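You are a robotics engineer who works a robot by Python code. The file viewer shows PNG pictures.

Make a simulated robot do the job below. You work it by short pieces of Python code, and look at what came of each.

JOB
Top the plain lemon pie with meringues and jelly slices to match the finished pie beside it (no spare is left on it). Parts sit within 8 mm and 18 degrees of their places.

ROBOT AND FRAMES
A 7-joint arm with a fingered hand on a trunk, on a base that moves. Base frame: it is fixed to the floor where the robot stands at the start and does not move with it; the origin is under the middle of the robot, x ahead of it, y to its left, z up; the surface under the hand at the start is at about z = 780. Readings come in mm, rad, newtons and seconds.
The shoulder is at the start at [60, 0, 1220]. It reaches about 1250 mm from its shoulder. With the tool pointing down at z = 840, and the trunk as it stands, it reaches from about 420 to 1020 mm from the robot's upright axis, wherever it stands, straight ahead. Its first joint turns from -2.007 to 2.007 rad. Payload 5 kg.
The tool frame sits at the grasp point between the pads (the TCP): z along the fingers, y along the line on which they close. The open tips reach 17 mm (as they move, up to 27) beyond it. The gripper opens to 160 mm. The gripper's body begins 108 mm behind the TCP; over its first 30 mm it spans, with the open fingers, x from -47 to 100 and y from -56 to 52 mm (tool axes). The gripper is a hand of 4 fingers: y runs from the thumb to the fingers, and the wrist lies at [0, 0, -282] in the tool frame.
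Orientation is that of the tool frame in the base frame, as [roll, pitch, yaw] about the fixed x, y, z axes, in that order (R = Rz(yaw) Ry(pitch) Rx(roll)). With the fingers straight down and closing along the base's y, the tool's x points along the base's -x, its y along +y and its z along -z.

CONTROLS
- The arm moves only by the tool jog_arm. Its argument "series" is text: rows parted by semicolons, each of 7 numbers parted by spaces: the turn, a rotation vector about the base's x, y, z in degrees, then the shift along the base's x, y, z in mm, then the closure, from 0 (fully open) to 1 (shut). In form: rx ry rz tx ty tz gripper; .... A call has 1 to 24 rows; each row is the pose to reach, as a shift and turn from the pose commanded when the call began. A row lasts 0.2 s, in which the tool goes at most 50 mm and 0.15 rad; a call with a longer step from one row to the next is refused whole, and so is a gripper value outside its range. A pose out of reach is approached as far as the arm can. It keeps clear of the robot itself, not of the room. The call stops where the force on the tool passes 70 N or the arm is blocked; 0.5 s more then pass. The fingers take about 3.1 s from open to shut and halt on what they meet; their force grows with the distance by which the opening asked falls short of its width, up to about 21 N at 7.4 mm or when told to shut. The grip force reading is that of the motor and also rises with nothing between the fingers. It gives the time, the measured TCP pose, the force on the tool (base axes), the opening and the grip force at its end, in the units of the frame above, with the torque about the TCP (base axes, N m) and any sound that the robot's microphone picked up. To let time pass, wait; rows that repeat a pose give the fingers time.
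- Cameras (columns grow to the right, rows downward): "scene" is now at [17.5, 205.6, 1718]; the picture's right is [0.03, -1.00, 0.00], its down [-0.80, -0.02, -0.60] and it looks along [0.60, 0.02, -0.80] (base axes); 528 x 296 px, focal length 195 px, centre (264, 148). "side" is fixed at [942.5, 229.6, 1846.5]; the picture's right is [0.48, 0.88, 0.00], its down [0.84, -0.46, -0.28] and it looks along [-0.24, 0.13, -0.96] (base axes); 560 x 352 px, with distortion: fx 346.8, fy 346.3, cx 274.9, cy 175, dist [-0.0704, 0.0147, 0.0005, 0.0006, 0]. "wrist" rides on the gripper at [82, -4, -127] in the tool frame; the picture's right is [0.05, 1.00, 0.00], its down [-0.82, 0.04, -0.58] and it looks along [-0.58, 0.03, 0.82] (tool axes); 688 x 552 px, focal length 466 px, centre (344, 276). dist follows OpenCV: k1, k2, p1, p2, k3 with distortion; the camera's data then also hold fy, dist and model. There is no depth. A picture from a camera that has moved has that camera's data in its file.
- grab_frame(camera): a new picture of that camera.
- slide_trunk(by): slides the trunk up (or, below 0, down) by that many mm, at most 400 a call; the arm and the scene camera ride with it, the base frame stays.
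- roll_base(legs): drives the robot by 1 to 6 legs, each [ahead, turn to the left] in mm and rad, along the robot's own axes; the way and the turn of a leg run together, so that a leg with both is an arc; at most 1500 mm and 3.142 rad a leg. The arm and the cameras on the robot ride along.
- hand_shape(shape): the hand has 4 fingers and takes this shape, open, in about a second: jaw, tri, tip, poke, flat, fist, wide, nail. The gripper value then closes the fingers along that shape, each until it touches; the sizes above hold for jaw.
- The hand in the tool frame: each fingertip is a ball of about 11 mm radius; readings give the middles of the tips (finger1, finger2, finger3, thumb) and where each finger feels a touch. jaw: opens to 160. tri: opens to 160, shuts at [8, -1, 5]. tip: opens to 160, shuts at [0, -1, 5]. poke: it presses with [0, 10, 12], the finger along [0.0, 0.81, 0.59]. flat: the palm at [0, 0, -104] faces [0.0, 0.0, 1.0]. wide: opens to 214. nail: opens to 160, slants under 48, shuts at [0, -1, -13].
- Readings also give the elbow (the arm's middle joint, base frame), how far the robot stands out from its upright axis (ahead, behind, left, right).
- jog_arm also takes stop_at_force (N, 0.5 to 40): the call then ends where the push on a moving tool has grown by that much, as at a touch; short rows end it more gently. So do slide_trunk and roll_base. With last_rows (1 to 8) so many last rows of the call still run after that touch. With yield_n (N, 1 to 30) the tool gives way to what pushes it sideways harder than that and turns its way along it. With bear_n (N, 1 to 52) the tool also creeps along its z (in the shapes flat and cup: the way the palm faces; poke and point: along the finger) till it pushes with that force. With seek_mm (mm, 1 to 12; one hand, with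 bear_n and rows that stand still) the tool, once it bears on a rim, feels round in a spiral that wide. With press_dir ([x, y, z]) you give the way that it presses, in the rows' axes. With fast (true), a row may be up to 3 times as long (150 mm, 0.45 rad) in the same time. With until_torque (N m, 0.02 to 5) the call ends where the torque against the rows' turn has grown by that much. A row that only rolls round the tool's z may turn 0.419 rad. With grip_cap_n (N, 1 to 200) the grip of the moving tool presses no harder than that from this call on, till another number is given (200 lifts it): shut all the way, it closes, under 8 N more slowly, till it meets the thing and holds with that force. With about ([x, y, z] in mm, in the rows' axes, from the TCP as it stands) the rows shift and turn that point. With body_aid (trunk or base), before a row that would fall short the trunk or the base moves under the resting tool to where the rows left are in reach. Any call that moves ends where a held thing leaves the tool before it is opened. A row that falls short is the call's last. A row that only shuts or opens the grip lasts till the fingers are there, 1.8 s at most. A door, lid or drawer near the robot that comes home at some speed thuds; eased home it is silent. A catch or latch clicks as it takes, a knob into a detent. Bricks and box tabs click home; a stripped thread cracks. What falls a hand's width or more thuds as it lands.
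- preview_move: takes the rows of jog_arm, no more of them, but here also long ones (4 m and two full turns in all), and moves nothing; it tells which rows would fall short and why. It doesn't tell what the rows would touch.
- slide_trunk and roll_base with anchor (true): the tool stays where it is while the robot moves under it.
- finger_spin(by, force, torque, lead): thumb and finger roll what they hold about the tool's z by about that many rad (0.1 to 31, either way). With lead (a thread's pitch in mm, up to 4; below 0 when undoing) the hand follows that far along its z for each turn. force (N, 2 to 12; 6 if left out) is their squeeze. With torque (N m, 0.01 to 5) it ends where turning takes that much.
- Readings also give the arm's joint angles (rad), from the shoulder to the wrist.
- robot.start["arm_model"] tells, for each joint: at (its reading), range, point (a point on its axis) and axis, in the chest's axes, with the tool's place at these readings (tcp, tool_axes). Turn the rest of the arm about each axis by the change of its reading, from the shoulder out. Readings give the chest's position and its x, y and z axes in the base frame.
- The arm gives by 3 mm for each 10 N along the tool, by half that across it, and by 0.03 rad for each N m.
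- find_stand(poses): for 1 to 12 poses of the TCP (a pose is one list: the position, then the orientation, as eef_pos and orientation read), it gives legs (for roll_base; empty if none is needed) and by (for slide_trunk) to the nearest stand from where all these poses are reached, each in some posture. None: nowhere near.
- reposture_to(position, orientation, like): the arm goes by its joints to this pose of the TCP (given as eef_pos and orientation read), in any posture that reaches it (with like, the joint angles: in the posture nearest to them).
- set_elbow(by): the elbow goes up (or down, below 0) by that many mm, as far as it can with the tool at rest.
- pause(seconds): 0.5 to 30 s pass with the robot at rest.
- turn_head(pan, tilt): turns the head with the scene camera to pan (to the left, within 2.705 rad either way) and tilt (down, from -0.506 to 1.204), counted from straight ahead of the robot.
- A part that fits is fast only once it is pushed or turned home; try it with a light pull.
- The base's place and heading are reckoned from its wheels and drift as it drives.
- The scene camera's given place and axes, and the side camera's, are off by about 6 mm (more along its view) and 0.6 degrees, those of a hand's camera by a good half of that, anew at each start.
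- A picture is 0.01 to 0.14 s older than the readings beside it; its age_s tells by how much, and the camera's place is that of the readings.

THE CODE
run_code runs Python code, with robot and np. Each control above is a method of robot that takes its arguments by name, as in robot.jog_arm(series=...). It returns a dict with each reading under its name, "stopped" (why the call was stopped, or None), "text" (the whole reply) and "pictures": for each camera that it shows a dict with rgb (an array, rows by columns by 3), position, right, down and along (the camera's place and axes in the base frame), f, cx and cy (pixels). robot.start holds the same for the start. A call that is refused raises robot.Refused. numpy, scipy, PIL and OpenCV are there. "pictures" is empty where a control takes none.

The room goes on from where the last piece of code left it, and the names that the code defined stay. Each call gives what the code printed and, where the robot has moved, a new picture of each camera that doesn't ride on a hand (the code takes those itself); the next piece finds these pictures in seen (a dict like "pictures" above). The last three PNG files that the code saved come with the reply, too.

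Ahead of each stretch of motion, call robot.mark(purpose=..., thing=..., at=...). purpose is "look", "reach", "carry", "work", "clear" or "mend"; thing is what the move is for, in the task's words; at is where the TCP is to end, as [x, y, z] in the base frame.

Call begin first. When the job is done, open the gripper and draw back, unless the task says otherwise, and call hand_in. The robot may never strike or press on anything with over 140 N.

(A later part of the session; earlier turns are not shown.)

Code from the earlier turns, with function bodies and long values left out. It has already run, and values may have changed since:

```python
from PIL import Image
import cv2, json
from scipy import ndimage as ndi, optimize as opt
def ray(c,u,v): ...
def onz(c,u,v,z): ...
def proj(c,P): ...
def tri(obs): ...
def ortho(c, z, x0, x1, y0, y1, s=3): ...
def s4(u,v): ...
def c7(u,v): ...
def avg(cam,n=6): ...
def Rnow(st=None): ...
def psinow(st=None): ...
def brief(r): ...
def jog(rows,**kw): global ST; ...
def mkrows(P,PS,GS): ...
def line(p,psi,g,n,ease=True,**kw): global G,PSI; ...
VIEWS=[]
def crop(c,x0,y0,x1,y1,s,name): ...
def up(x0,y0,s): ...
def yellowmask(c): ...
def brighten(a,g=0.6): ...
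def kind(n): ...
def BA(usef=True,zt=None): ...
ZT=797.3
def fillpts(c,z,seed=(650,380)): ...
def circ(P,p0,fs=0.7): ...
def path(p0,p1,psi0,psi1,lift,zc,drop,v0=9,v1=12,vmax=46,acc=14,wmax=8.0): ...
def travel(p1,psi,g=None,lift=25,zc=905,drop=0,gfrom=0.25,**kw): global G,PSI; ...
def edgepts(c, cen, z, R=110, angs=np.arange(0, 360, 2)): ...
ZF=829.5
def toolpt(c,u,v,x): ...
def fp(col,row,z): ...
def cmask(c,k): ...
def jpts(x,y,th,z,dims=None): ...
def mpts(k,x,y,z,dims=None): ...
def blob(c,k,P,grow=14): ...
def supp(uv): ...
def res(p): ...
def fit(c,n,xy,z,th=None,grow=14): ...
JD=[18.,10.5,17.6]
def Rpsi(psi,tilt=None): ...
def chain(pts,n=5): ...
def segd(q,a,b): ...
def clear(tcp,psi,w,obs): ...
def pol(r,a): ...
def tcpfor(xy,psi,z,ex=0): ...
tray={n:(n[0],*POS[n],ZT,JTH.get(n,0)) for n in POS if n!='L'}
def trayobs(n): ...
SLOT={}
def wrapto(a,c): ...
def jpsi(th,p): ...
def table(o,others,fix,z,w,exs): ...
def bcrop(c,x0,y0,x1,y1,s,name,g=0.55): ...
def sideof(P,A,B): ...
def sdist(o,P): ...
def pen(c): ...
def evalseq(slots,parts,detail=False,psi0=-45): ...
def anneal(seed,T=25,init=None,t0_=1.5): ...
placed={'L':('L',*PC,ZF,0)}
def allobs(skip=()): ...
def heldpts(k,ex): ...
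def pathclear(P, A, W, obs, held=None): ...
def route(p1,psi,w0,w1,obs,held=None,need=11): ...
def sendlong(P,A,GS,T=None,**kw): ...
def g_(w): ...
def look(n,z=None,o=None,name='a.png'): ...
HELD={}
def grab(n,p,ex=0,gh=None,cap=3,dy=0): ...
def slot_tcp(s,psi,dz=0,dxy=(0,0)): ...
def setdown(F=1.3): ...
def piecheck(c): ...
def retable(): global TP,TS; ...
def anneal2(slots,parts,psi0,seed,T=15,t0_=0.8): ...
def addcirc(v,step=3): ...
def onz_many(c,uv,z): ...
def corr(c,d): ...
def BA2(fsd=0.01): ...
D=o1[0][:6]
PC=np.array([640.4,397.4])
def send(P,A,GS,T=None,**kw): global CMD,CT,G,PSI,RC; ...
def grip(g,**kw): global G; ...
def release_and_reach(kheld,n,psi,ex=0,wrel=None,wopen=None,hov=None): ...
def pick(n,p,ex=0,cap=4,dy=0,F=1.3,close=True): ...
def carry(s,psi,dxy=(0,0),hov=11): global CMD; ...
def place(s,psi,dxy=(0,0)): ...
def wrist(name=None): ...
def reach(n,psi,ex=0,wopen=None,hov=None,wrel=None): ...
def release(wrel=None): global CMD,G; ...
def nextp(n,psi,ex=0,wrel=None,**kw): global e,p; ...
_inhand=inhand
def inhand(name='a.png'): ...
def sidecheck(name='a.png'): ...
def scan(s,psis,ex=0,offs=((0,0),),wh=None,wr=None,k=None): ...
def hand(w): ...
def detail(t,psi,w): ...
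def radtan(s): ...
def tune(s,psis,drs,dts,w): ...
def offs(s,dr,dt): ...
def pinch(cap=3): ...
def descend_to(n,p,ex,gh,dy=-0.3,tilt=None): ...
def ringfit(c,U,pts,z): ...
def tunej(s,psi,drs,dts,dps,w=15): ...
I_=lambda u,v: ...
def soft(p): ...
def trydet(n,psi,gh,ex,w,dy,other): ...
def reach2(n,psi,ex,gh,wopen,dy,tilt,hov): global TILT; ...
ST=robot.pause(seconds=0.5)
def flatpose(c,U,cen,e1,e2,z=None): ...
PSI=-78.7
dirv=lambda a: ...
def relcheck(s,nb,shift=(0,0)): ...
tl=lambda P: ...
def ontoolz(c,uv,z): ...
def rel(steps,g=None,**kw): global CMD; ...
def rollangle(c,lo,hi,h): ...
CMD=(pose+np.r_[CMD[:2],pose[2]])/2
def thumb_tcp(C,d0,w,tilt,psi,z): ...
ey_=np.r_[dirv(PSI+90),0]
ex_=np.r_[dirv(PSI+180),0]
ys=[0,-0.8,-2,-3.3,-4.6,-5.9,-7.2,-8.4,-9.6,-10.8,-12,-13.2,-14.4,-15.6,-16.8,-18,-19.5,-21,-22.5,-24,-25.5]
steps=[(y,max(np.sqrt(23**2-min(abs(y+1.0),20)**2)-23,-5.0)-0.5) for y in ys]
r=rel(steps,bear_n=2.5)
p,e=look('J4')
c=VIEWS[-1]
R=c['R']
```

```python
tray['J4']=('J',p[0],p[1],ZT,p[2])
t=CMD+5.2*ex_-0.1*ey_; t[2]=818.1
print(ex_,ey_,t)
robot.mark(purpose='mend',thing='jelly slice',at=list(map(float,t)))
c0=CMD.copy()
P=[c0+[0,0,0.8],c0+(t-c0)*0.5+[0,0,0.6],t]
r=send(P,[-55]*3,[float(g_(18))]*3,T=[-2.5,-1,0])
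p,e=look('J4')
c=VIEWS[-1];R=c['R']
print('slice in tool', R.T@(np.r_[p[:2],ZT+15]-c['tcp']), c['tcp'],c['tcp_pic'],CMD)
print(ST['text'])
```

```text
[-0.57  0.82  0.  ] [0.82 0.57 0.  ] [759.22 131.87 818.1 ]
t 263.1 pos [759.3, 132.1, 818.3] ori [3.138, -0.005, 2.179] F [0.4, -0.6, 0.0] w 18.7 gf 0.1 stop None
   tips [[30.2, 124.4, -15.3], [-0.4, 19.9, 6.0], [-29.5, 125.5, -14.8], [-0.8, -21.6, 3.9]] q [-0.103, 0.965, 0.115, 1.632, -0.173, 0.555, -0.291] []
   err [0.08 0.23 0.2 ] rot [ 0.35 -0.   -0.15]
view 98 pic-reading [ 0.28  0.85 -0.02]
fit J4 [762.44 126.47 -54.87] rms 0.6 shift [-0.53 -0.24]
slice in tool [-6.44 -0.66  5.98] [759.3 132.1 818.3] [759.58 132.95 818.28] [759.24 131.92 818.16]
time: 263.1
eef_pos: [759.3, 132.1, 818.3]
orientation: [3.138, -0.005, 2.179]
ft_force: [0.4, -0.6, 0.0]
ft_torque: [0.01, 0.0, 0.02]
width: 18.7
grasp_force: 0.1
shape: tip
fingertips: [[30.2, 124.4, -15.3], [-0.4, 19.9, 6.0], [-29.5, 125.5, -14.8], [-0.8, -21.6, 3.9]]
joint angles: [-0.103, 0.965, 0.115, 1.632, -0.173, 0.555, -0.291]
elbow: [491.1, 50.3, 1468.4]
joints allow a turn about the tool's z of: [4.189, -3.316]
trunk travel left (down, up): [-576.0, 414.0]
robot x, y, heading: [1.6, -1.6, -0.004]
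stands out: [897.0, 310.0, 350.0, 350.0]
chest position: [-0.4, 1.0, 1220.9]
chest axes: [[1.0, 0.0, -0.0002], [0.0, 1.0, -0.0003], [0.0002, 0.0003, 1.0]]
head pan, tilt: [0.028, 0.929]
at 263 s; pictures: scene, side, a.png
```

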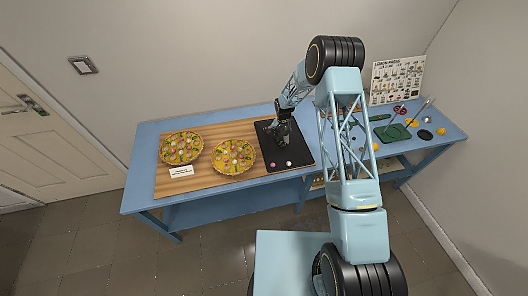

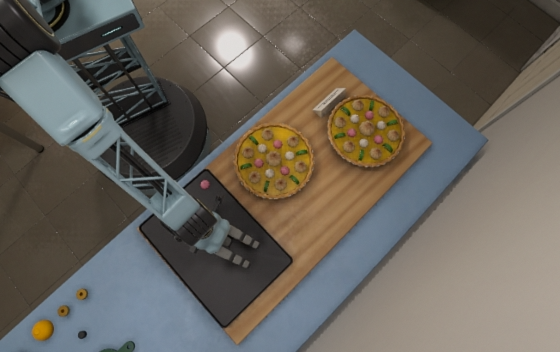

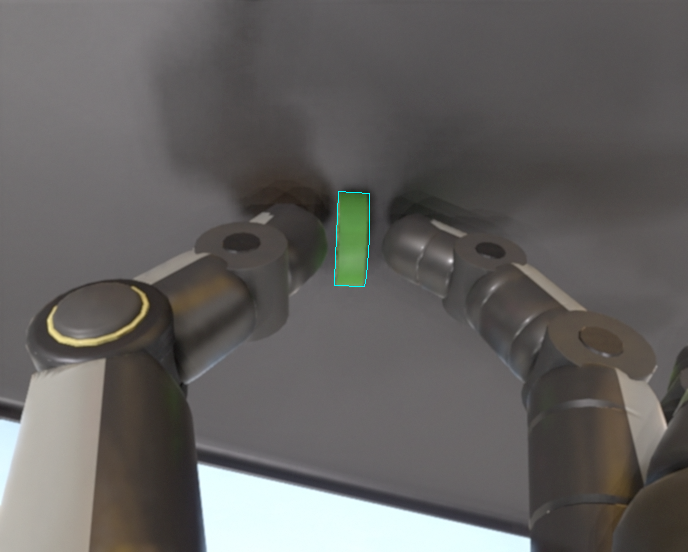

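```python
print(JD)
tray['J4']=('J',p[0],p[1],ZT,p[2])
HELD.clear();HELD.update(n='J4',ex=-5.7,gh=20.4)
d=-0.8*ex_+np.array([0,0,-0.7])
G=1.0
r=jog([[0,0,0,*d,float(g_(18))],[0,0,0,*d,1.0]],grip_cap_n=3); CMD=CMD+d
if r['grasp_force']<2.4: r=jog([[0,0,0,0,0,0,1]])
HELD['gh']=(CMD[2]+r['eef_pos'][2])/2-ZT
_inhand('c.png')
print(HELD); print(ST['text'])
```

```text
[18.0, 10.5, 17.6]
t 264.4 pos [759.7, 131.0, 817.2] ori [3.141, -0.003, 2.178] F [-0.5, -0.5, 0.2] w 7.8 gf 2.5 stop None
   tips [[30.0, 119.9, -9.2], [0.0, 15.3, 6.0], [-29.8, 120.4, -10.7], [-0.2, -15.0, 4.6]] q [-0.101, 0.967, 0.115, 1.63, -0.173, 0.555, -0.293] [('touch', [None, [-0.2, 5.9, 5.9], None, [-0.4, -4.9, 5.9]])]
view 99 pic-reading [0.9  0.06 0.49]
in hand: offset (unturned axes) [-0.42  2.07] turn 0.5019195639395306 rms 1.4
{'n': 'J4', 'ex': -5.7, 'gh': np.float64(20.029999999999973), 'off': array([-0.42,  2.07]), 'dth': np.float64(0.5019195639395306), 'rms': 1.4162726850572935}
time: 264.4
eef_pos: [759.7, 131.0, 817.2]
orientation: [3.141, -0.003, 2.178]
ft_force: [-0.5, -0.5, 0.2]
ft_torque: [-0.01, -0.01, -0.03]
width: 7.8
grasp_force: 2.5
shape: tip
fingertips: [[30.0, 119.9, -9.2], [0.0, 15.3, 6.0], [-29.8, 120.4, -10.7], [-0.2, -15.0, 4.6]]
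touch: [-, [-0.2, 5.9, 5.9], -, [-0.4, -4.9, 5.9]]
joint angles: [-0.101, 0.967, 0.115, 1.63, -0.173, 0.555, -0.293]
elbow: [494.1, 52.0, 1466.8]
joints allow a turn about the tool's z of: [4.189, -3.316]
trunk travel left (down, up): [-576.0, 414.0]
robot x, y, heading: [1.6, -1.6, -0.004]
stands out: [893.0, 310.0, 350.0, 350.0]
chest position: [-0.5, 0.8, 1220.9]
chest axes: [[1.0, 0.0, -0.0001], [0.0, 1.0, -0.0001], [0.0001, 0.0001, 1.0]]
head pan, tilt: [0.028, 0.929]
at 264 s; pictures: scene, side, c.png
```

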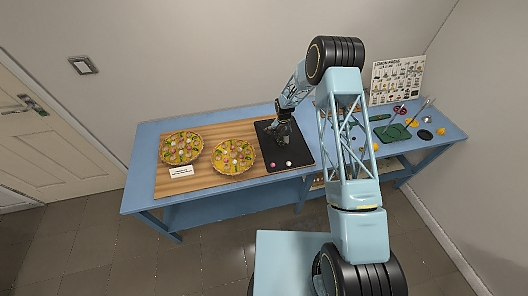

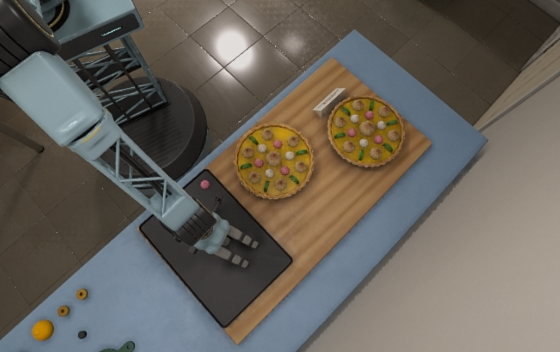

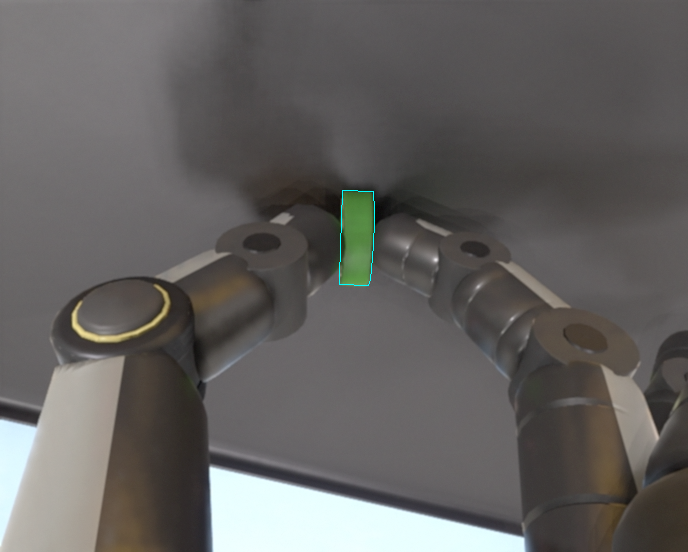

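```python
HELD['off']=np.array([-0.3,1.7]);HELD['dth']=0.3
tunej('j2',-44,(0,1,2,3),(-3,-2,-1,0,1,2),(-4,0,4),7)
rad,tan=radtan('j2');print(rad,tan)
for dt in (-2,-1,0,1,2):
    print(dt,detail(slot_tcp('j2',-44.1,0,offs('j2',1.5,dt))+np.r_[1.5*Rpsi(-44.1).as_matrix()[:2,1],0],-44.1,7))
```

```text
(3.5, 2, -3, 4, [(3.5, 'rim', 'F'), (3.6, 'm1', 'F'), (4.1, 'm2', 'T')])
(3.5, 2, -2, 4, [(3.5, 'm2', 'T'), (3.7, 'rim', 'F'), (4.1, 'm1', 'F')])
(3.4, 2, -1, 0, [(3.4, 'm1', 'F'), (3.4, 'rim', 'T'), (3.8, 'm2', 'T')])
(3.1, 2, 0, 0, [(3.1, 'm2', 'T'), (3.3, 'rim', 'T'), (3.9, 'm1', 'F')])
(2.9, 1, -3, 4, [(2.9, 'm1', 'F'), (3.6, 'm2', 'T'), (4.5, 'rim', 'F')])
(2.9, 1, -2, 4, [(2.9, 'm2', 'T'), (3.4, 'm1', 'F'), (4.6, 'rim', 'F')])
nominal [(1.8, 0, 0, 0, [(1.8, 'm2', 'T'), (2.6, 'm1', 'F'), (5.1, 'rim', 'T')])]
[-0.72  0.69] [-0.69 -0.72]
-2 [(1.8, 'm1', 'F'), (4.2, 'rim', 'T'), (5.2, 'm2', 'T')]
-1 [(2.2, 'm1', 'F'), (4.1, 'rim', 'T'), (4.5, 'm2', 'T')]
0 [(2.8, 'm1', 'F'), (3.9, 'm2', 'T'), (4.0, 'rim', 'T')]
1 [(3.1, 'm2', 'T'), (3.3, 'm1', 'F'), (3.8, 'rim', 'T')]
2 [(2.4, 'm2', 'T'), (3.7, 'rim', 'T'), (3.8, 'm1', 'F')]
at 264 s; pictures: none, as the robot has not moved
```

```python
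r=carry('j2',-44,offs('j2',1.7,0.3),hov=16)
c=corr(wrist('b.png'),D)
_inhand('c.png')
print(ST['text'])
im=Image.fromarray(brighten(c['rgb'],0.8)).crop((170,110,550,400)).resize((1140,870),Image.LANCZOS);im.save('a.png')
```

```text
place clearance [2.3 5.3] [-1.1  5.3]
route (20, 945, 12, np.float64(11.1)) rows 13
t 267.7 pos [572.4, 461.1, 863.4] ori [3.14, -0.004, 2.37] F [0.6, -0.3, 0.3] w 5.7 gf 3.5 stop None
   tips [[30.5, 111.6, -3.9], [0.0, 15.3, 6.0], [-29.7, 111.2, -5.0], [-0.2, -15.0, 4.6]] q [-0.632, 0.866, 0.136, 1.721, -0.187, 0.565, 0.079] [('touch', [None, [-0.1, 6.2, 6.0], None, [0.2, -3.8, 5.3]])]
   err [ 1.47 -1.99 -2.13] rot [ 0.23  0.1  -0.11]
view 100 pic-reading [-0.36  0.08  1.58]
view 101 pic-reading [-0.36  0.08  1.58]
in hand: offset (unturned axes) [0.37 2.89] turn 2.0196254043029995 rms 3.0
time: 267.7
eef_pos: [572.4, 461.1, 863.4]
orientation: [3.14, -0.004, 2.37]
ft_force: [0.6, -0.3, 0.3]
ft_torque: [0.0, -0.04, 0.02]
width: 5.7
grasp_force: 3.5
shape: tip
fingertips: [[30.5, 111.6, -3.9], [0.0, 15.3, 6.0], [-29.7, 111.2, -5.0], [-0.2, -15.0, 4.6]]
touch: [-, [-0.1, 6.2, 6.0], -, [0.2, -3.8, 5.3]]
joint angles: [-0.632, 0.866, 0.136, 1.721, -0.187, 0.565, 0.079]
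elbow: [385.7, 244.8, 1512.6]
joints allow a turn about the tool's z of: [3.84, -3.84]
trunk travel left (down, up): [-576.0, 414.0]
robot x, y, heading: [1.6, -1.6, -0.004]
stands out: [689.0, 310.0, 580.0, 350.0]
chest position: [-0.5, 1.0, 1220.9]
chest axes: [[1.0, 0.0, -0.0001], [0.0, 1.0, -0.0002], [0.0001, 0.0002, 1.0]]
head pan, tilt: [0.028, 0.929]
at 268 s; pictures: scene, side, b.png, c.png, a.png
```

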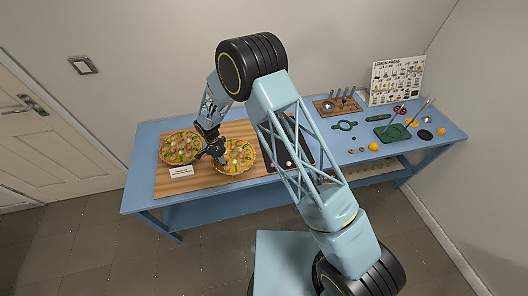

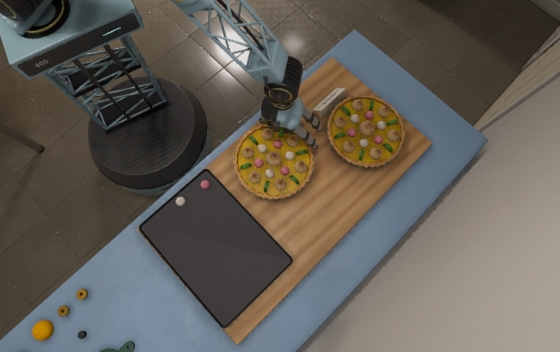

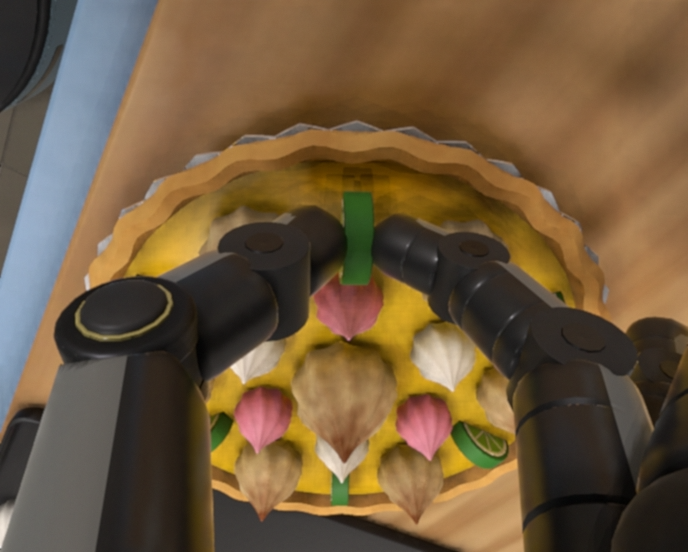

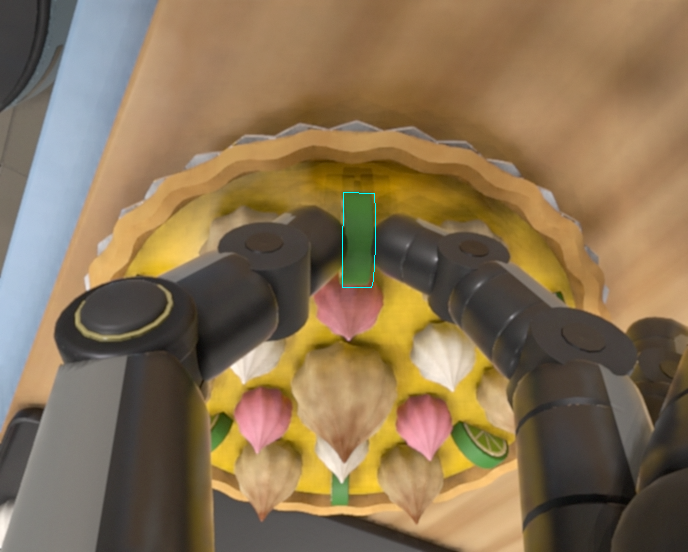

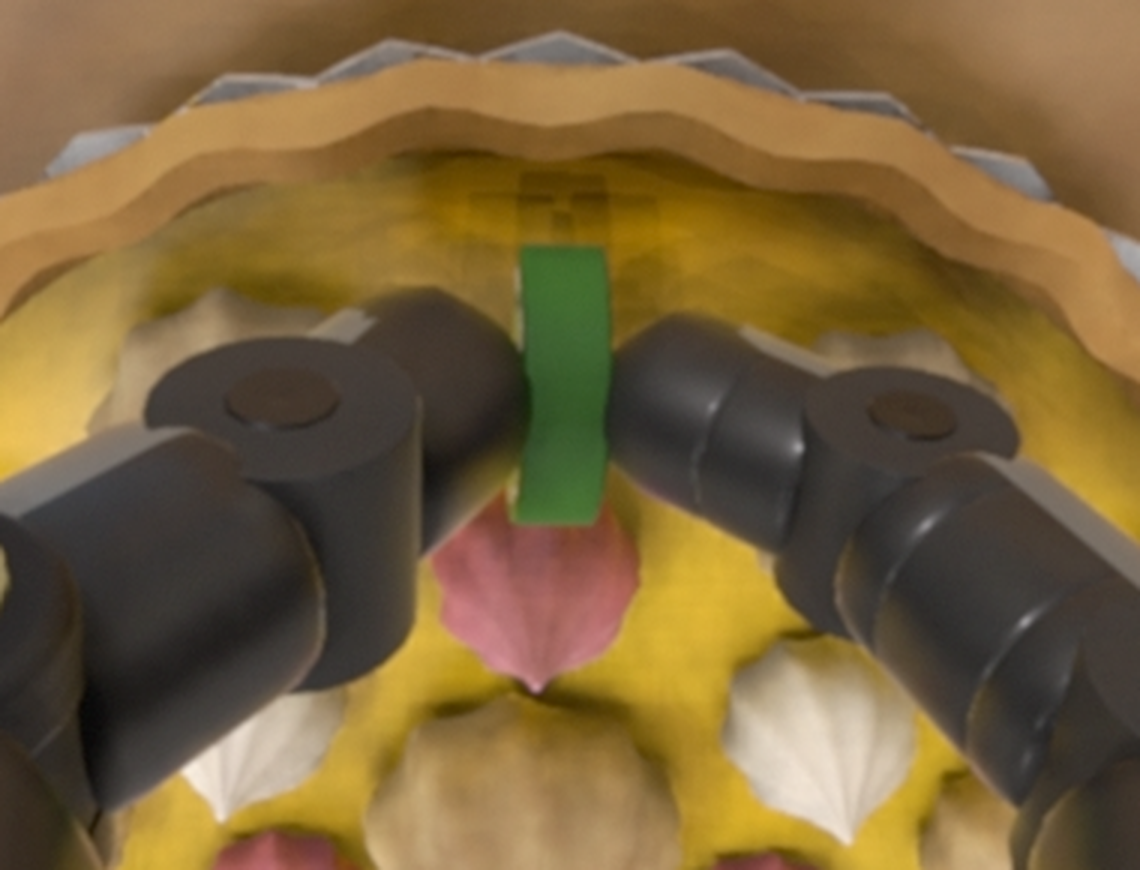

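```python
U=lambda u,v:(170+u/3,110+v/3)
HELD['off']=np.array([0.0,2.2]);HELD['dth']=1.0
a=ringfit(c,U,[(815,338),(860,333),(920,327),(950,345),(975,375),(1000,398),(760,558)],ZF+9)
b=ringfit(c,U,[(88,425),(100,390),(118,355),(130,328),(185,312),(218,290),(255,305),(320,312)],ZF+9)
print(a,b,placed['m1'],placed['m2'])
s2=ringfit(c,U,[(432,560),(440,600),(638,565),(622,620),(620,520),(470,520)],ZF+8);print('s2',s2,placed['s2'])
rim=ringfit(c,U,[(20,290),(110,235),(230,155),(330,140),(440,108),(560,125),(680,112),(780,165),(900,195),(980,245),(1070,290),(1135,380)],ZF+8) if False else None
relcheck('j2',dict(m1=a,m2=b))
print(CMD,c['tcp'],c['tcp_pic'])
```

```text
[614.35 477.54  19.43] [563.08 420.39  22.62] ('M', np.float64(616.9926462033087), np.float64(477.9686402282955), 829.5, 0) ('M', np.float64(559.0411006443708), np.float64(417.89852423079776), 829.5, 0)
s2 [602.51 433.06  14.41] ('P', 603.8, 432.0, 829.5, 0)
-1 -3 [(-2.5, 'm1', 'F'), (0.8, 'm2', 'T'), (5.8, 'rim', 'I')]
-1 -2 [(-1.9, 'm1', 'F'), (0.0, 'm2', 'T'), (5.5, 'rim', 'I')]
-1 -1 [(-1.4, 'm1', 'F'), (-0.7, 'm2', 'T'), (5.2, 'rim', 'I')]
-1 0 [(-1.4, 'm2', 'T'), (-0.8, 'm1', 'F'), (5.1, 'rim', 'I')]
-1 1 [(-2.1, 'm2', 'T'), (-0.3, 'm1', 'F'), (4.9, 'rim', 'I')]
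0 -3 [(-1.8, 'm1', 'F'), (1.4, 'm2', 'T'), (5.9, 'rim', 'I')]
0 -2 [(-1.3, 'm1', 'F'), (0.7, 'm2', 'T'), (5.6, 'rim', 'I')]
0 -1 [(-0.8, 'm1', 'F'), (0.0, 'm2', 'T'), (5.4, 'rim', 'I')]
0 0 [(-0.7, 'm2', 'T'), (-0.2, 'm1', 'F'), (5.2, 'rim', 'I')]
0 1 [(-1.4, 'm2', 'T'), (0.4, 'm1', 'F'), (5.0, 'rim', 'I')]
1 -3 [(-1.2, 'm1', 'F'), (2.1, 'm2', 'T'), (5.4, 'rim', 'T')]
1 -2 [(-0.6, 'm1', 'F'), (1.4, 'm2', 'T'), (5.2, 'rim', 'T')]
1 -1 [(-0.1, 'm1', 'F'), (0.7, 'm2', 'T'), (5.1, 'rim', 'T')]
1 0 [(0.0, 'm2', 'T'), (0.4, 'm1', 'F'), (5.0, 'rim', 'T')]
1 1 [(-0.6, 'm2', 'T'), (1.0, 'm1', 'F'), (4.8, 'rim', 'T')]
slice now: radial -1.0354185470249715 tangential 0.2194666241383972 target-cmd [-0.86  0.25]
[571.23 462.69 864.89] [572.4 461.1 863.4] [572.04 461.18 864.98]
at 268 s; pictures: none, as the robot has not moved
```

```python
def hullfit(c,k,pts,xy0):
    Q=np.array(pts,float)
    def res(xy):
        h=cv2.convexHull(proj(c,mpts(k,*xy,ZF)).astype(np.float32))
        return np.array([cv2.pointPolygonTest(h,(float(u),float(v)),True) for u,v in Q])
    f=opt.least_squares(res,np.array(xy0,float),diff_step=1e-3,x_scale=1.0);return f.x,f.fun
pa=[U(*q) for q in [(815,338),(860,333),(920,327),(950,345),(975,375),(1000,398),(760,558)]]
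pb=[U(*q) for q in [(88,425),(100,390),(118,355),(130,328),(185,312),(218,290),(255,305),(320,312)]]
a2,ra=hullfit(c,'M',pa,placed['m1'][1:3]);b2,rb=hullfit(c,'M',pb,placed['m2'][1:3])
print(a2,ra,b2,rb)
im=brighten(c['rgb'],0.8).copy();im=cv2.resize(im,None,fx=2,fy=2,interpolation=cv2.INTER_CUBIC)
for n,o in placed.items():
    uv=proj(c,jpts(o[1],o[2],o[4],ZF) if o[0]=='J' else mpts(o[0],o[1],o[2],ZF))
    cv2.polylines(im,[cv2.convexHull((uv*2+.5).round().astype(np.int32))],True,(0,255,255),1)
for xy in (a2,b2):
    cv2.polylines(im,[cv2.convexHull((proj(c,mpts('M',*xy,ZF))*2+.5).round().astype(np.int32))],True,(255,0,255),1)
Image.fromarray(im[200:1104,150:1250]).save('a.png')
relcheck('j2',dict(m1=a2,m2=b2))
```

```text
[617.55 477.27] [-0.13  1.6  -1.8  -0.15  2.72  1.21  4.1 ] [560.5  419.18] [-0.73  1.04  0.77 -2.48  2.41 -2.32  2.6  -1.56]
-1 -3 [(0.2, 'm1', 'F'), (2.2, 'm2', 'T'), (5.8, 'rim', 'I')]
-1 -2 [(0.8, 'm1', 'F'), (1.4, 'm2', 'T'), (5.5, 'rim', 'I')]
-1 -1 [(0.6, 'm2', 'T'), (1.3, 'm1', 'F'), (5.2, 'rim', 'I')]
-1 0 [(-0.1, 'm2', 'T'), (1.9, 'm1', 'F'), (5.1, 'rim', 'I')]
-1 1 [(-0.9, 'm2', 'T'), (2.4, 'm1', 'F'), (4.9, 'rim', 'I')]
0 -3 [(0.9, 'm1', 'F'), (2.8, 'm2', 'T'), (5.9, 'rim', 'I')]
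0 -2 [(1.4, 'm1', 'F'), (2.0, 'm2', 'T'), (5.6, 'rim', 'I')]
0 -1 [(1.3, 'm2', 'T'), (1.9, 'm1', 'F'), (5.4, 'rim', 'I')]
0 0 [(0.5, 'm2', 'T'), (2.5, 'm1', 'F'), (5.2, 'rim', 'I')]
0 1 [(-0.2, 'm2', 'T'), (3.1, 'm1', 'F'), (5.0, 'rim', 'I')]
1 -3 [(1.6, 'm1', 'F'), (3.4, 'm2', 'T'), (5.4, 'rim', 'T')]
1 -2 [(2.1, 'm1', 'F'), (2.7, 'm2', 'T'), (5.2, 'rim', 'T')]
1 -1 [(1.9, 'm2', 'T'), (2.6, 'm1', 'F'), (5.1, 'rim', 'T')]
1 0 [(1.2, 'm2', 'T'), (3.1, 'm1', 'F'), (5.0, 'rim', 'T')]
1 1 [(0.5, 'm2', 'T'), (3.7, 'm1', 'F'), (4.8, 'rim', 'T')]
slice now: radial -1.0354185470249715 tangential 0.2194666241383972 target-cmd [-0.86  0.25]
at 268 s; pictures: a.png
```

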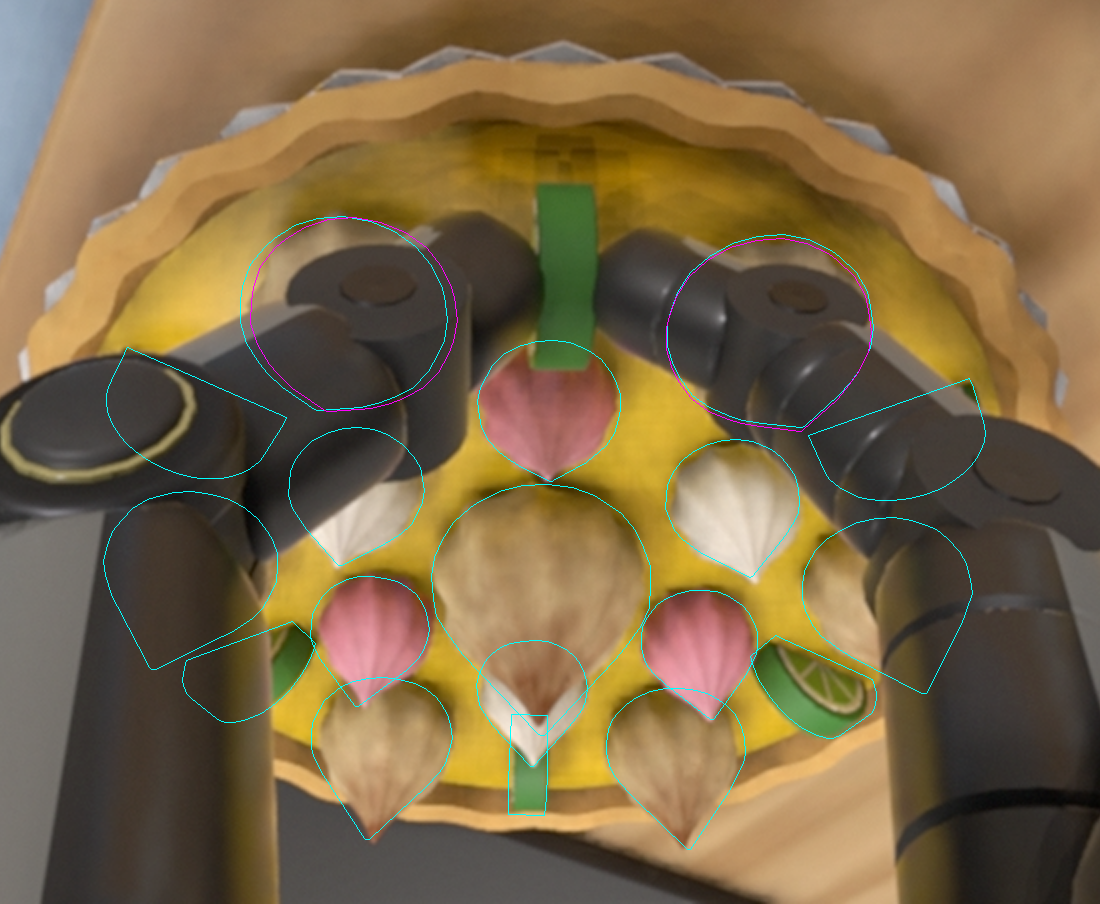

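```python
want=offs('j2',2.4,-1.0)
HELD['dxy']=HELD['dxy']+(CMD[:2]+want-slot_tcp('j2',PSI,0,HELD['dxy'])[:2])
print(HELD['dxy'],slot_tcp('j2',PSI,0,HELD['dxy']))
r=setdown()
print(r['text'])
c=corr(wrist('b.png'),D)
relcheck('j2',dict(m1=a2,m2=b2))
```

```text
[-1.62  3.1 ] [570.19 465.07 849.53]
t 269.6 pos [569.9, 465.8, 849.1] ori [3.141, -0.001, 2.37] F [-0.4, -0.3, 1.4] w 5.5 gf 3.0 stop stopped in row 7: the force on the tool changed by as much as was asked; the commanded pose now lies on the row's line, as far along as the tool got
   tips [[30.5, 111.6, -3.9], [0.0, 15.3, 6.0], [-29.7, 111.2, -5.0], [-0.1, -14.3, 4.4]] q [-0.644, 0.892, 0.129, 1.709, -0.19, 0.553, 0.087] [('touch', [None, [-0.1, 6.2, 6.4], None, [-0.6, -5.4, 6.9]])]
   err [-0.29  0.73  0.  ] rot [ 0.06  0.02 -0.11]
set down: TCP -0.42999999999995 mm over the planned height
time: 269.6
eef_pos: [569.9, 465.8, 849.1]
orientation: [3.141, -0.001, 2.37]
ft_force: [-0.4, -0.3, 1.4]
ft_torque: [-0.04, -0.03, 0.0]
width: 5.5
grasp_force: 3.0
shape: tip
fingertips: [[30.5, 111.6, -3.9], [0.0, 15.3, 6.0], [-29.7, 111.2, -5.0], [-0.1, -14.3, 4.4]]
touch: [-, [-0.1, 6.2, 6.4], -, [-0.6, -5.4, 6.9]]
joint angles: [-0.644, 0.892, 0.129, 1.709, -0.19, 0.553, 0.087]
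elbow: [390.2, 254.1, 1504.7]
joints allow a turn about the tool's z of: [3.84, -3.84]
trunk travel left (down, up): [-576.0, 414.0]
robot x, y, heading: [1.6, -1.6, -0.004]
stands out: [687.0, 310.0, 584.0, 350.0]
chest position: [-0.6, 1.1, 1220.9]
chest axes: [[1.0, 0.0, 0.0], [0.0, 1.0, -0.0004], [0.0, 0.0004, 1.0]]
head pan, tilt: [0.028, 0.929]
stopped in row 7: the force on the tool changed by as much as was asked; the commanded pose now lies on the row's line, as far along as the tool got
view 102 pic-reading [ 0.43 -0.14  0.39]
-1 -3 [(-6.1, 'j2', 'T'), (2.7, 'm1', 'F'), (2.7, 'rim', 'F')]
-1 -2 [(-5.1, 'j2', 'T'), (2.7, 'rim', 'T'), (3.2, 'm1', 'F')]
-1 -1 [(-4.1, 'j2', 'T'), (2.6, 'rim', 'T'), (3.7, 'm1', 'F')]
-1 0 [(-3.1, 'j2', 'T'), (2.5, 'rim', 'T'), (4.2, 'm1', 'F')]
-1 1 [(-2.7, 'j2', 'F'), (2.4, 'rim', 'T'), (4.0, 'm2', 'T')]
0 -3 [(-6.1, 'j2', 'T'), (1.8, 'rim', 'F'), (3.4, 'm1', 'F')]
0 -2 [(-5.1, 'j2', 'T'), (1.9, 'rim', 'T'), (4.0, 'm1', 'F')]
0 -1 [(-4.1, 'j2', 'T'), (1.8, 'rim', 'T'), (4.4, 'm1', 'F')]
0 0 [(-3.1, 'j2', 'T'), (1.6, 'rim', 'T'), (4.9, 'm1', 'F')]
0 1 [(-2.7, 'j2', 'F'), (1.5, 'rim', 'T'), (4.7, 'm2', 'T')]
1 -3 [(-6.1, 'j2', 'T'), (1.0, 'rim', 'F'), (4.2, 'm1', 'F')]
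1 -2 [(-5.1, 'j2', 'T'), (1.0, 'rim', 'T'), (4.7, 'm1', 'F')]
1 -1 [(-4.1, 'j2', 'T'), (0.9, 'rim', 'T'), (5.1, 'm1', 'F')]
1 0 [(-3.1, 'j2', 'T'), (0.8, 'rim', 'T'), (5.6, 'm1', 'F')]
1 1 [(-2.7, 'j2', 'F'), (0.7, 'rim', 'T'), (5.4, 'm2', 'T')]
slice now: radial 4.022054940411839 tangential -1.4424485132478782 target-cmd [ 0.06 -0.15]
at 270 s; pictures: scene, side, b.png
```

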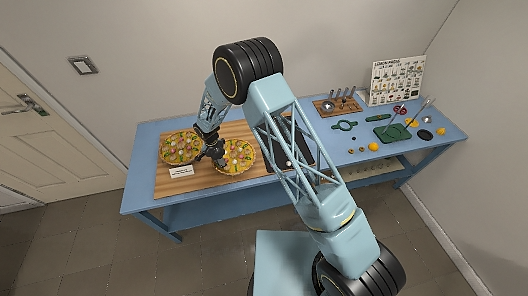

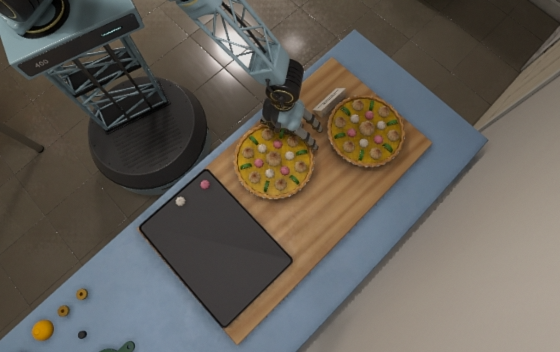

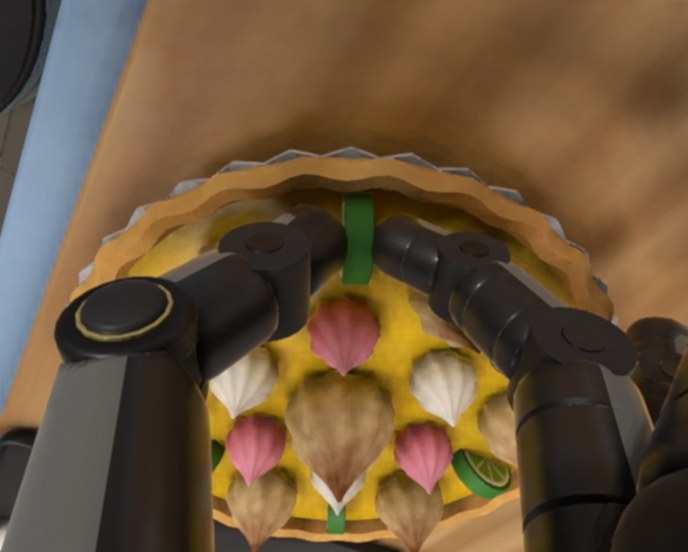

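```python
del placed['j2']
im=brighten(c['rgb'],0.8).copy();im=cv2.resize(im,None,fx=2,fy=2,interpolation=cv2.INTER_CUBIC)
for n,o in list(placed.items())+[('j2',SLOT['j2'])]:
    uv=proj(c,jpts(o[1],o[2],o[4],ZF) if o[0]=='J' else mpts(o[0],o[1],o[2],ZF))
    cv2.polylines(im,[cv2.convexHull((uv*2+.5).round().astype(np.int32))],True,(0,255,255),1)
ph=np.linspace(0,2*np.pi,200)
cv2.polylines(im,[(proj(c,np.stack([PC[0]+111*np.cos(ph),PC[1]+111*np.sin(ph),0*ph+ZF],1))*2+.5).round().astype(np.int32)],True,(255,0,255),1)
Image.fromarray(im[200:1104,150:1250]).save('a.png')
pj,e,uv=fit(c,'J',SLOT['j2'][1:3]+offs('j2',4,-1.4),ZF,-44,grow=8);d=pj[:2]-SLOT['j2'][1:3]
print(pj,e,d@rad,d@tan)
for n in ('s2','s1','s0','s4'):
    o=placed[n];q,e,uv=fit(c,o[0],o[1:3],ZF,grow=6);print(n,q-o[1:3],e)
```

```text
[575.99 461.25 -45.8 ] 4.948757217463711 2.182226719730353 -1.5089885762750228
s2 [-1.81  0.7 ] 15.039890381655093
s1 [ 9.09 -4.37] 6.894633740956995
s0 [-0.73 -0.64] 5.521897730744234
s4 [2.98 0.89] 4.665642434000223
at 270 s; pictures: a.png
```

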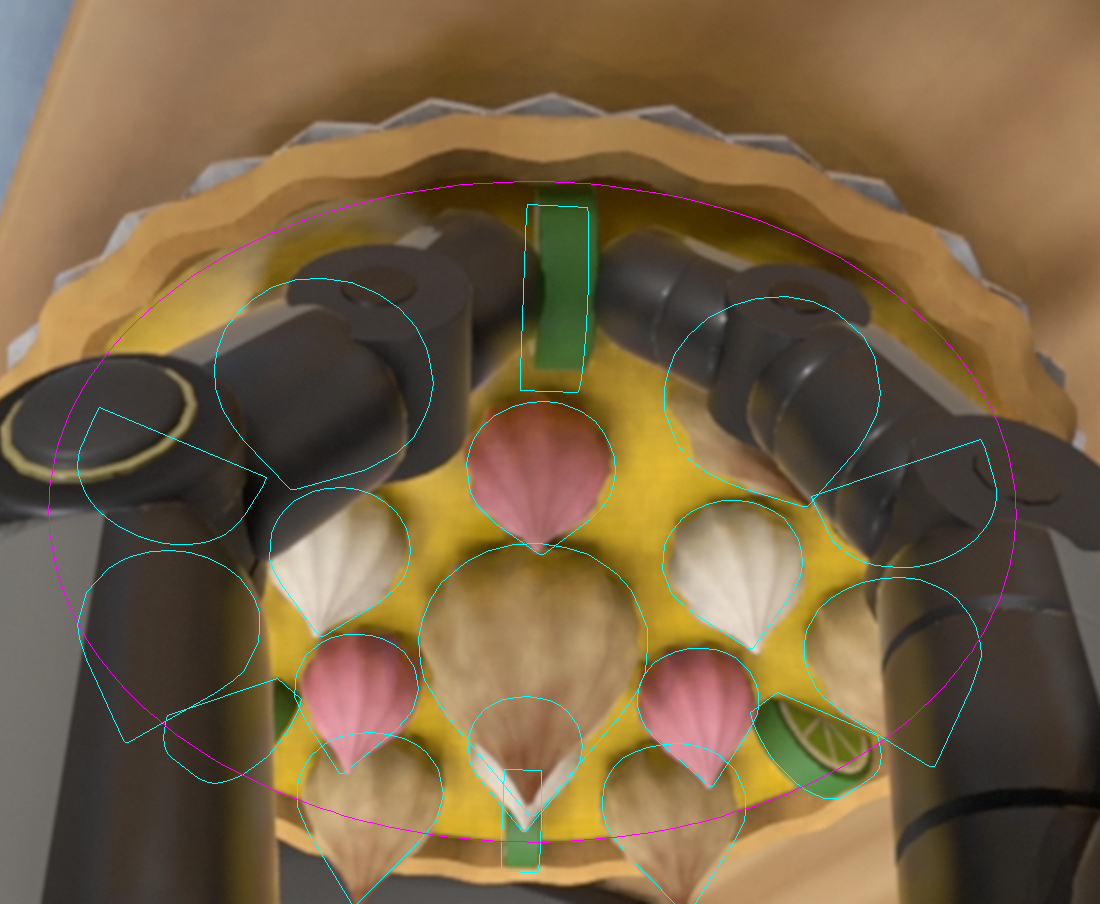

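```python
robot.mark(purpose='clear',thing='jelly slice',at=list(map(float,CMD+[0,0,45])))
d=np.r_[offs('j2',-1.4,0.4),0.6]
G=float(g_(15.5))
r=jog([[0,0,0,*d,1],[0,0,0,*d,1],[0,0,0,*d,G]]);CMD=CMD+d
if r['grasp_force']>1 or r['width']<12.5: r=jog([[0,0,0,0,0,0,G]])
c=corr(wrist('b.png'),D)
print(r['text'])
Image.fromarray(brighten(c['rgb'],0.7)).crop((220,130,500,380)).resize((1120,1000),Image.LANCZOS).save('a.png')
```

```text
t 271.2 pos [570.2, 464.2, 848.7] ori [3.141, -0.001, 2.37] F [0.3, -0.4, 0.1] w 15.3 gf 0.1 stop None
   tips [[30.5, 111.6, -3.9], [0.2, 18.3, 6.5], [-29.4, 111.9, -4.9], [-0.5, -21.4, 4.1]] q [-0.642, 0.892, 0.129, 1.71, -0.19, 0.552, 0.087] [('touch', [None, None, None, [-2.3, -24.3, 17.8]])]
view 103 pic-reading [0.22 0.09 0.28]
time: 271.2
eef_pos: [570.2, 464.2, 848.7]
orientation: [3.141, -0.001, 2.37]
ft_force: [0.3, -0.4, 0.1]
mean force: [0.08, 0.14, 0.69]
ft_torque: [-0.01, 0.0, -0.02]
width: 15.3
grasp_force: 0.1
shape: tip
fingertips: [[30.5, 111.6, -3.9], [0.2, 18.3, 6.5], [-29.4, 111.9, -4.9], [-0.5, -21.4, 4.1]]
touch: [-, -, -, [-2.3, -24.3, 17.8]]
joint angles: [-0.642, 0.892, 0.129, 1.71, -0.19, 0.552, 0.087]
elbow: [389.0, 254.4, 1499.7]
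joints allow a turn about the tool's z of: [3.84, -3.84]
trunk travel left (down, up): [-576.0, 414.0]
robot x, y, heading: [1.6, -1.6, -0.004]
stands out: [687.0, 310.0, 583.0, 350.0]
chest position: [-0.5, 1.0, 1220.9]
chest axes: [[1.0, 0.0, -0.0001], [0.0, 1.0, -0.0003], [0.0001, 0.0003, 1.0]]
head pan, tilt: [0.028, 0.929]
at 271 s; pictures: scene, side, b.png, a.png
```

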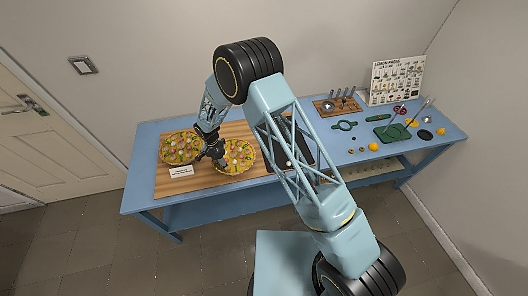

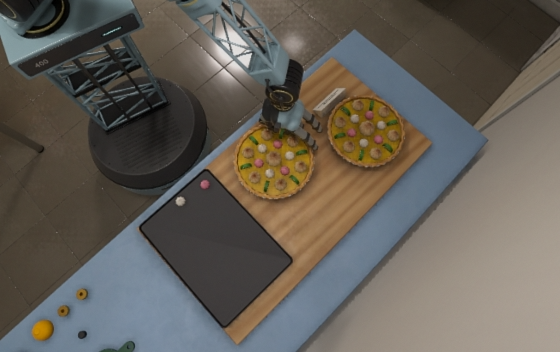

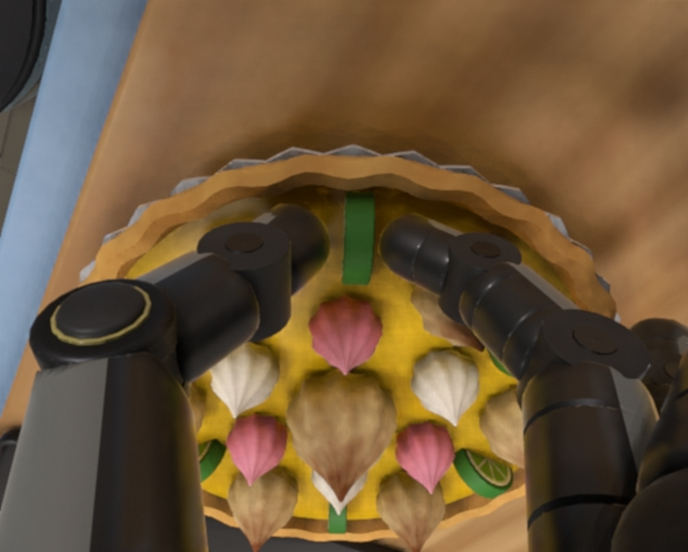

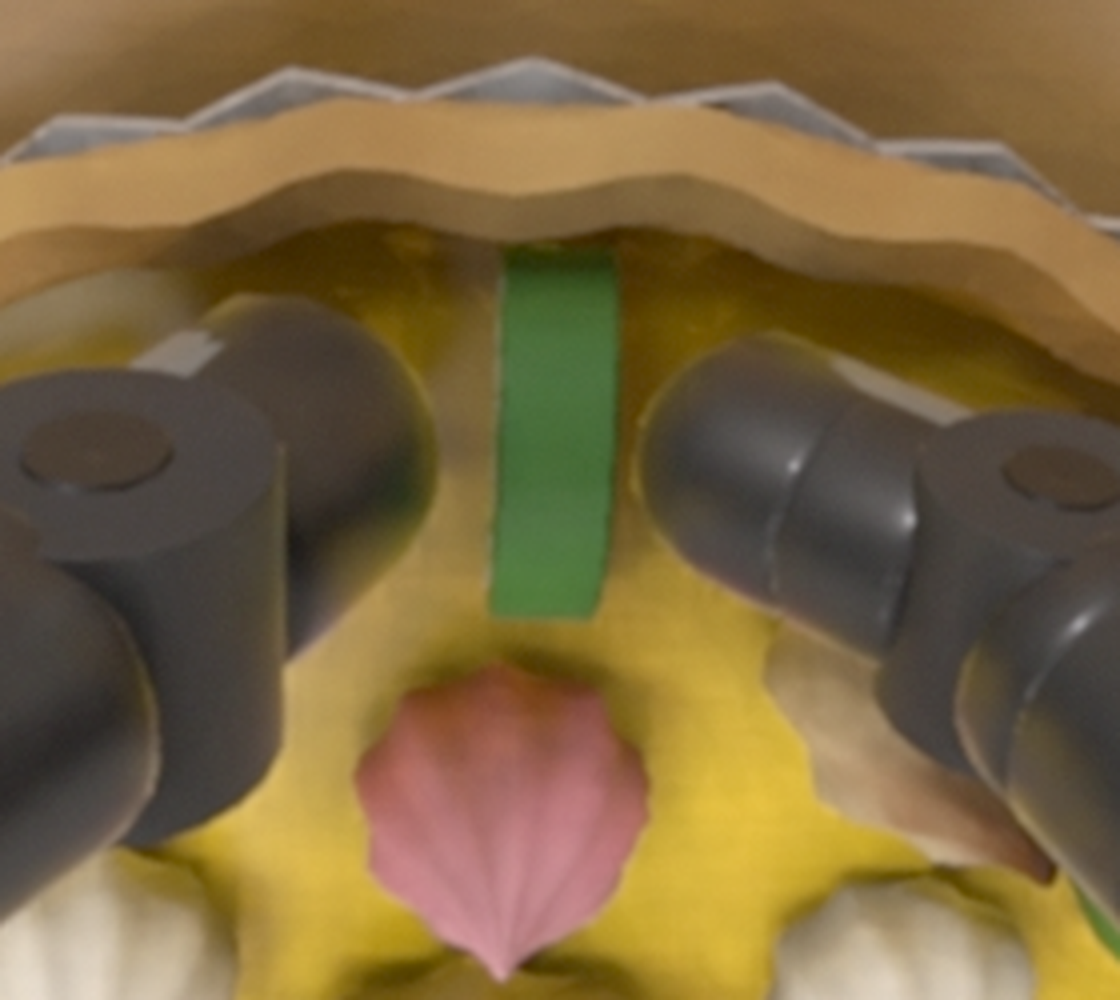

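```python
placed['j2']=('J',*(SLOT['j2'][1:3]+offs('j2',2.8,-1.2)),ZF,136.2)
c0=CMD.copy()
steps=[(0,0,5),(0,0,14),(0,0,28),(0,0,47),(-3,0,70),(-11,-2,94),(-24,-6,115),(-39,-11,131),(-52,-15,142),(-61,-18,148),(-65,-20,150)]
W=[15.5,15.5,15.5,15.5,30,55,80,110,140,160,160]
P=[c0+np.array(s) for s in steps]
robot.mark(purpose='clear',thing='lemon pie',at=list(map(float,P[-1])))
r=send(P,[PSI]*len(P),[float(g_(w)) for w in W])
print(r['text'])
c=corr(wrist('b.png'),D)
s=sidecheck('a.png')
```

```text
t 273.9 pos [506.1, 444.2, 999.8] ori [3.14, 0.001, 2.37] F [-0.2, -0.3, 0.4] w 66.9 gf 0.2 stop None
   tips [[29.2, 123.8, -14.0], [-0.6, 44.9, 6.6], [-29.5, 124.5, -15.1], [0.1, -45.5, 4.9]] q [-0.648, 0.583, 0.173, 1.895, -0.15, 0.674, 0.11] []
   err [0.24 0.24 0.1 ] rot [ 0.03 -0.1  -0.11]
time: 273.9
eef_pos: [506.1, 444.2, 999.8]
orientation: [3.14, 0.001, 2.37]
ft_force: [-0.2, -0.3, 0.4]
ft_torque: [0.03, 0.03, -0.01]
width: 66.9
grasp_force: 0.2
shape: tip
fingertips: [[29.2, 123.8, -14.0], [-0.6, 44.9, 6.6], [-29.5, 124.5, -15.1], [0.1, -45.5, 4.9]]
joint angles: [-0.648, 0.583, 0.173, 1.895, -0.15, 0.674, 0.11]
elbow: [303.3, 191.7, 1615.4]
joints allow a turn about the tool's z of: [3.84, -3.84]
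trunk travel left (down, up): [-576.0, 414.0]
robot x, y, heading: [1.6, -1.6, -0.004]
stands out: [632.0, 310.0, 572.0, 350.0]
chest position: [-0.4, 1.1, 1220.9]
chest axes: [[1.0, 0.0, -0.0002], [0.0, 1.0, -0.0004], [0.0002, 0.0004, 1.0]]
head pan, tilt: [0.028, 0.929]
view 104 pic-reading [-1.5  -0.14 -0.42]
at 275 s; pictures: scene, side, b.png, a.png
```

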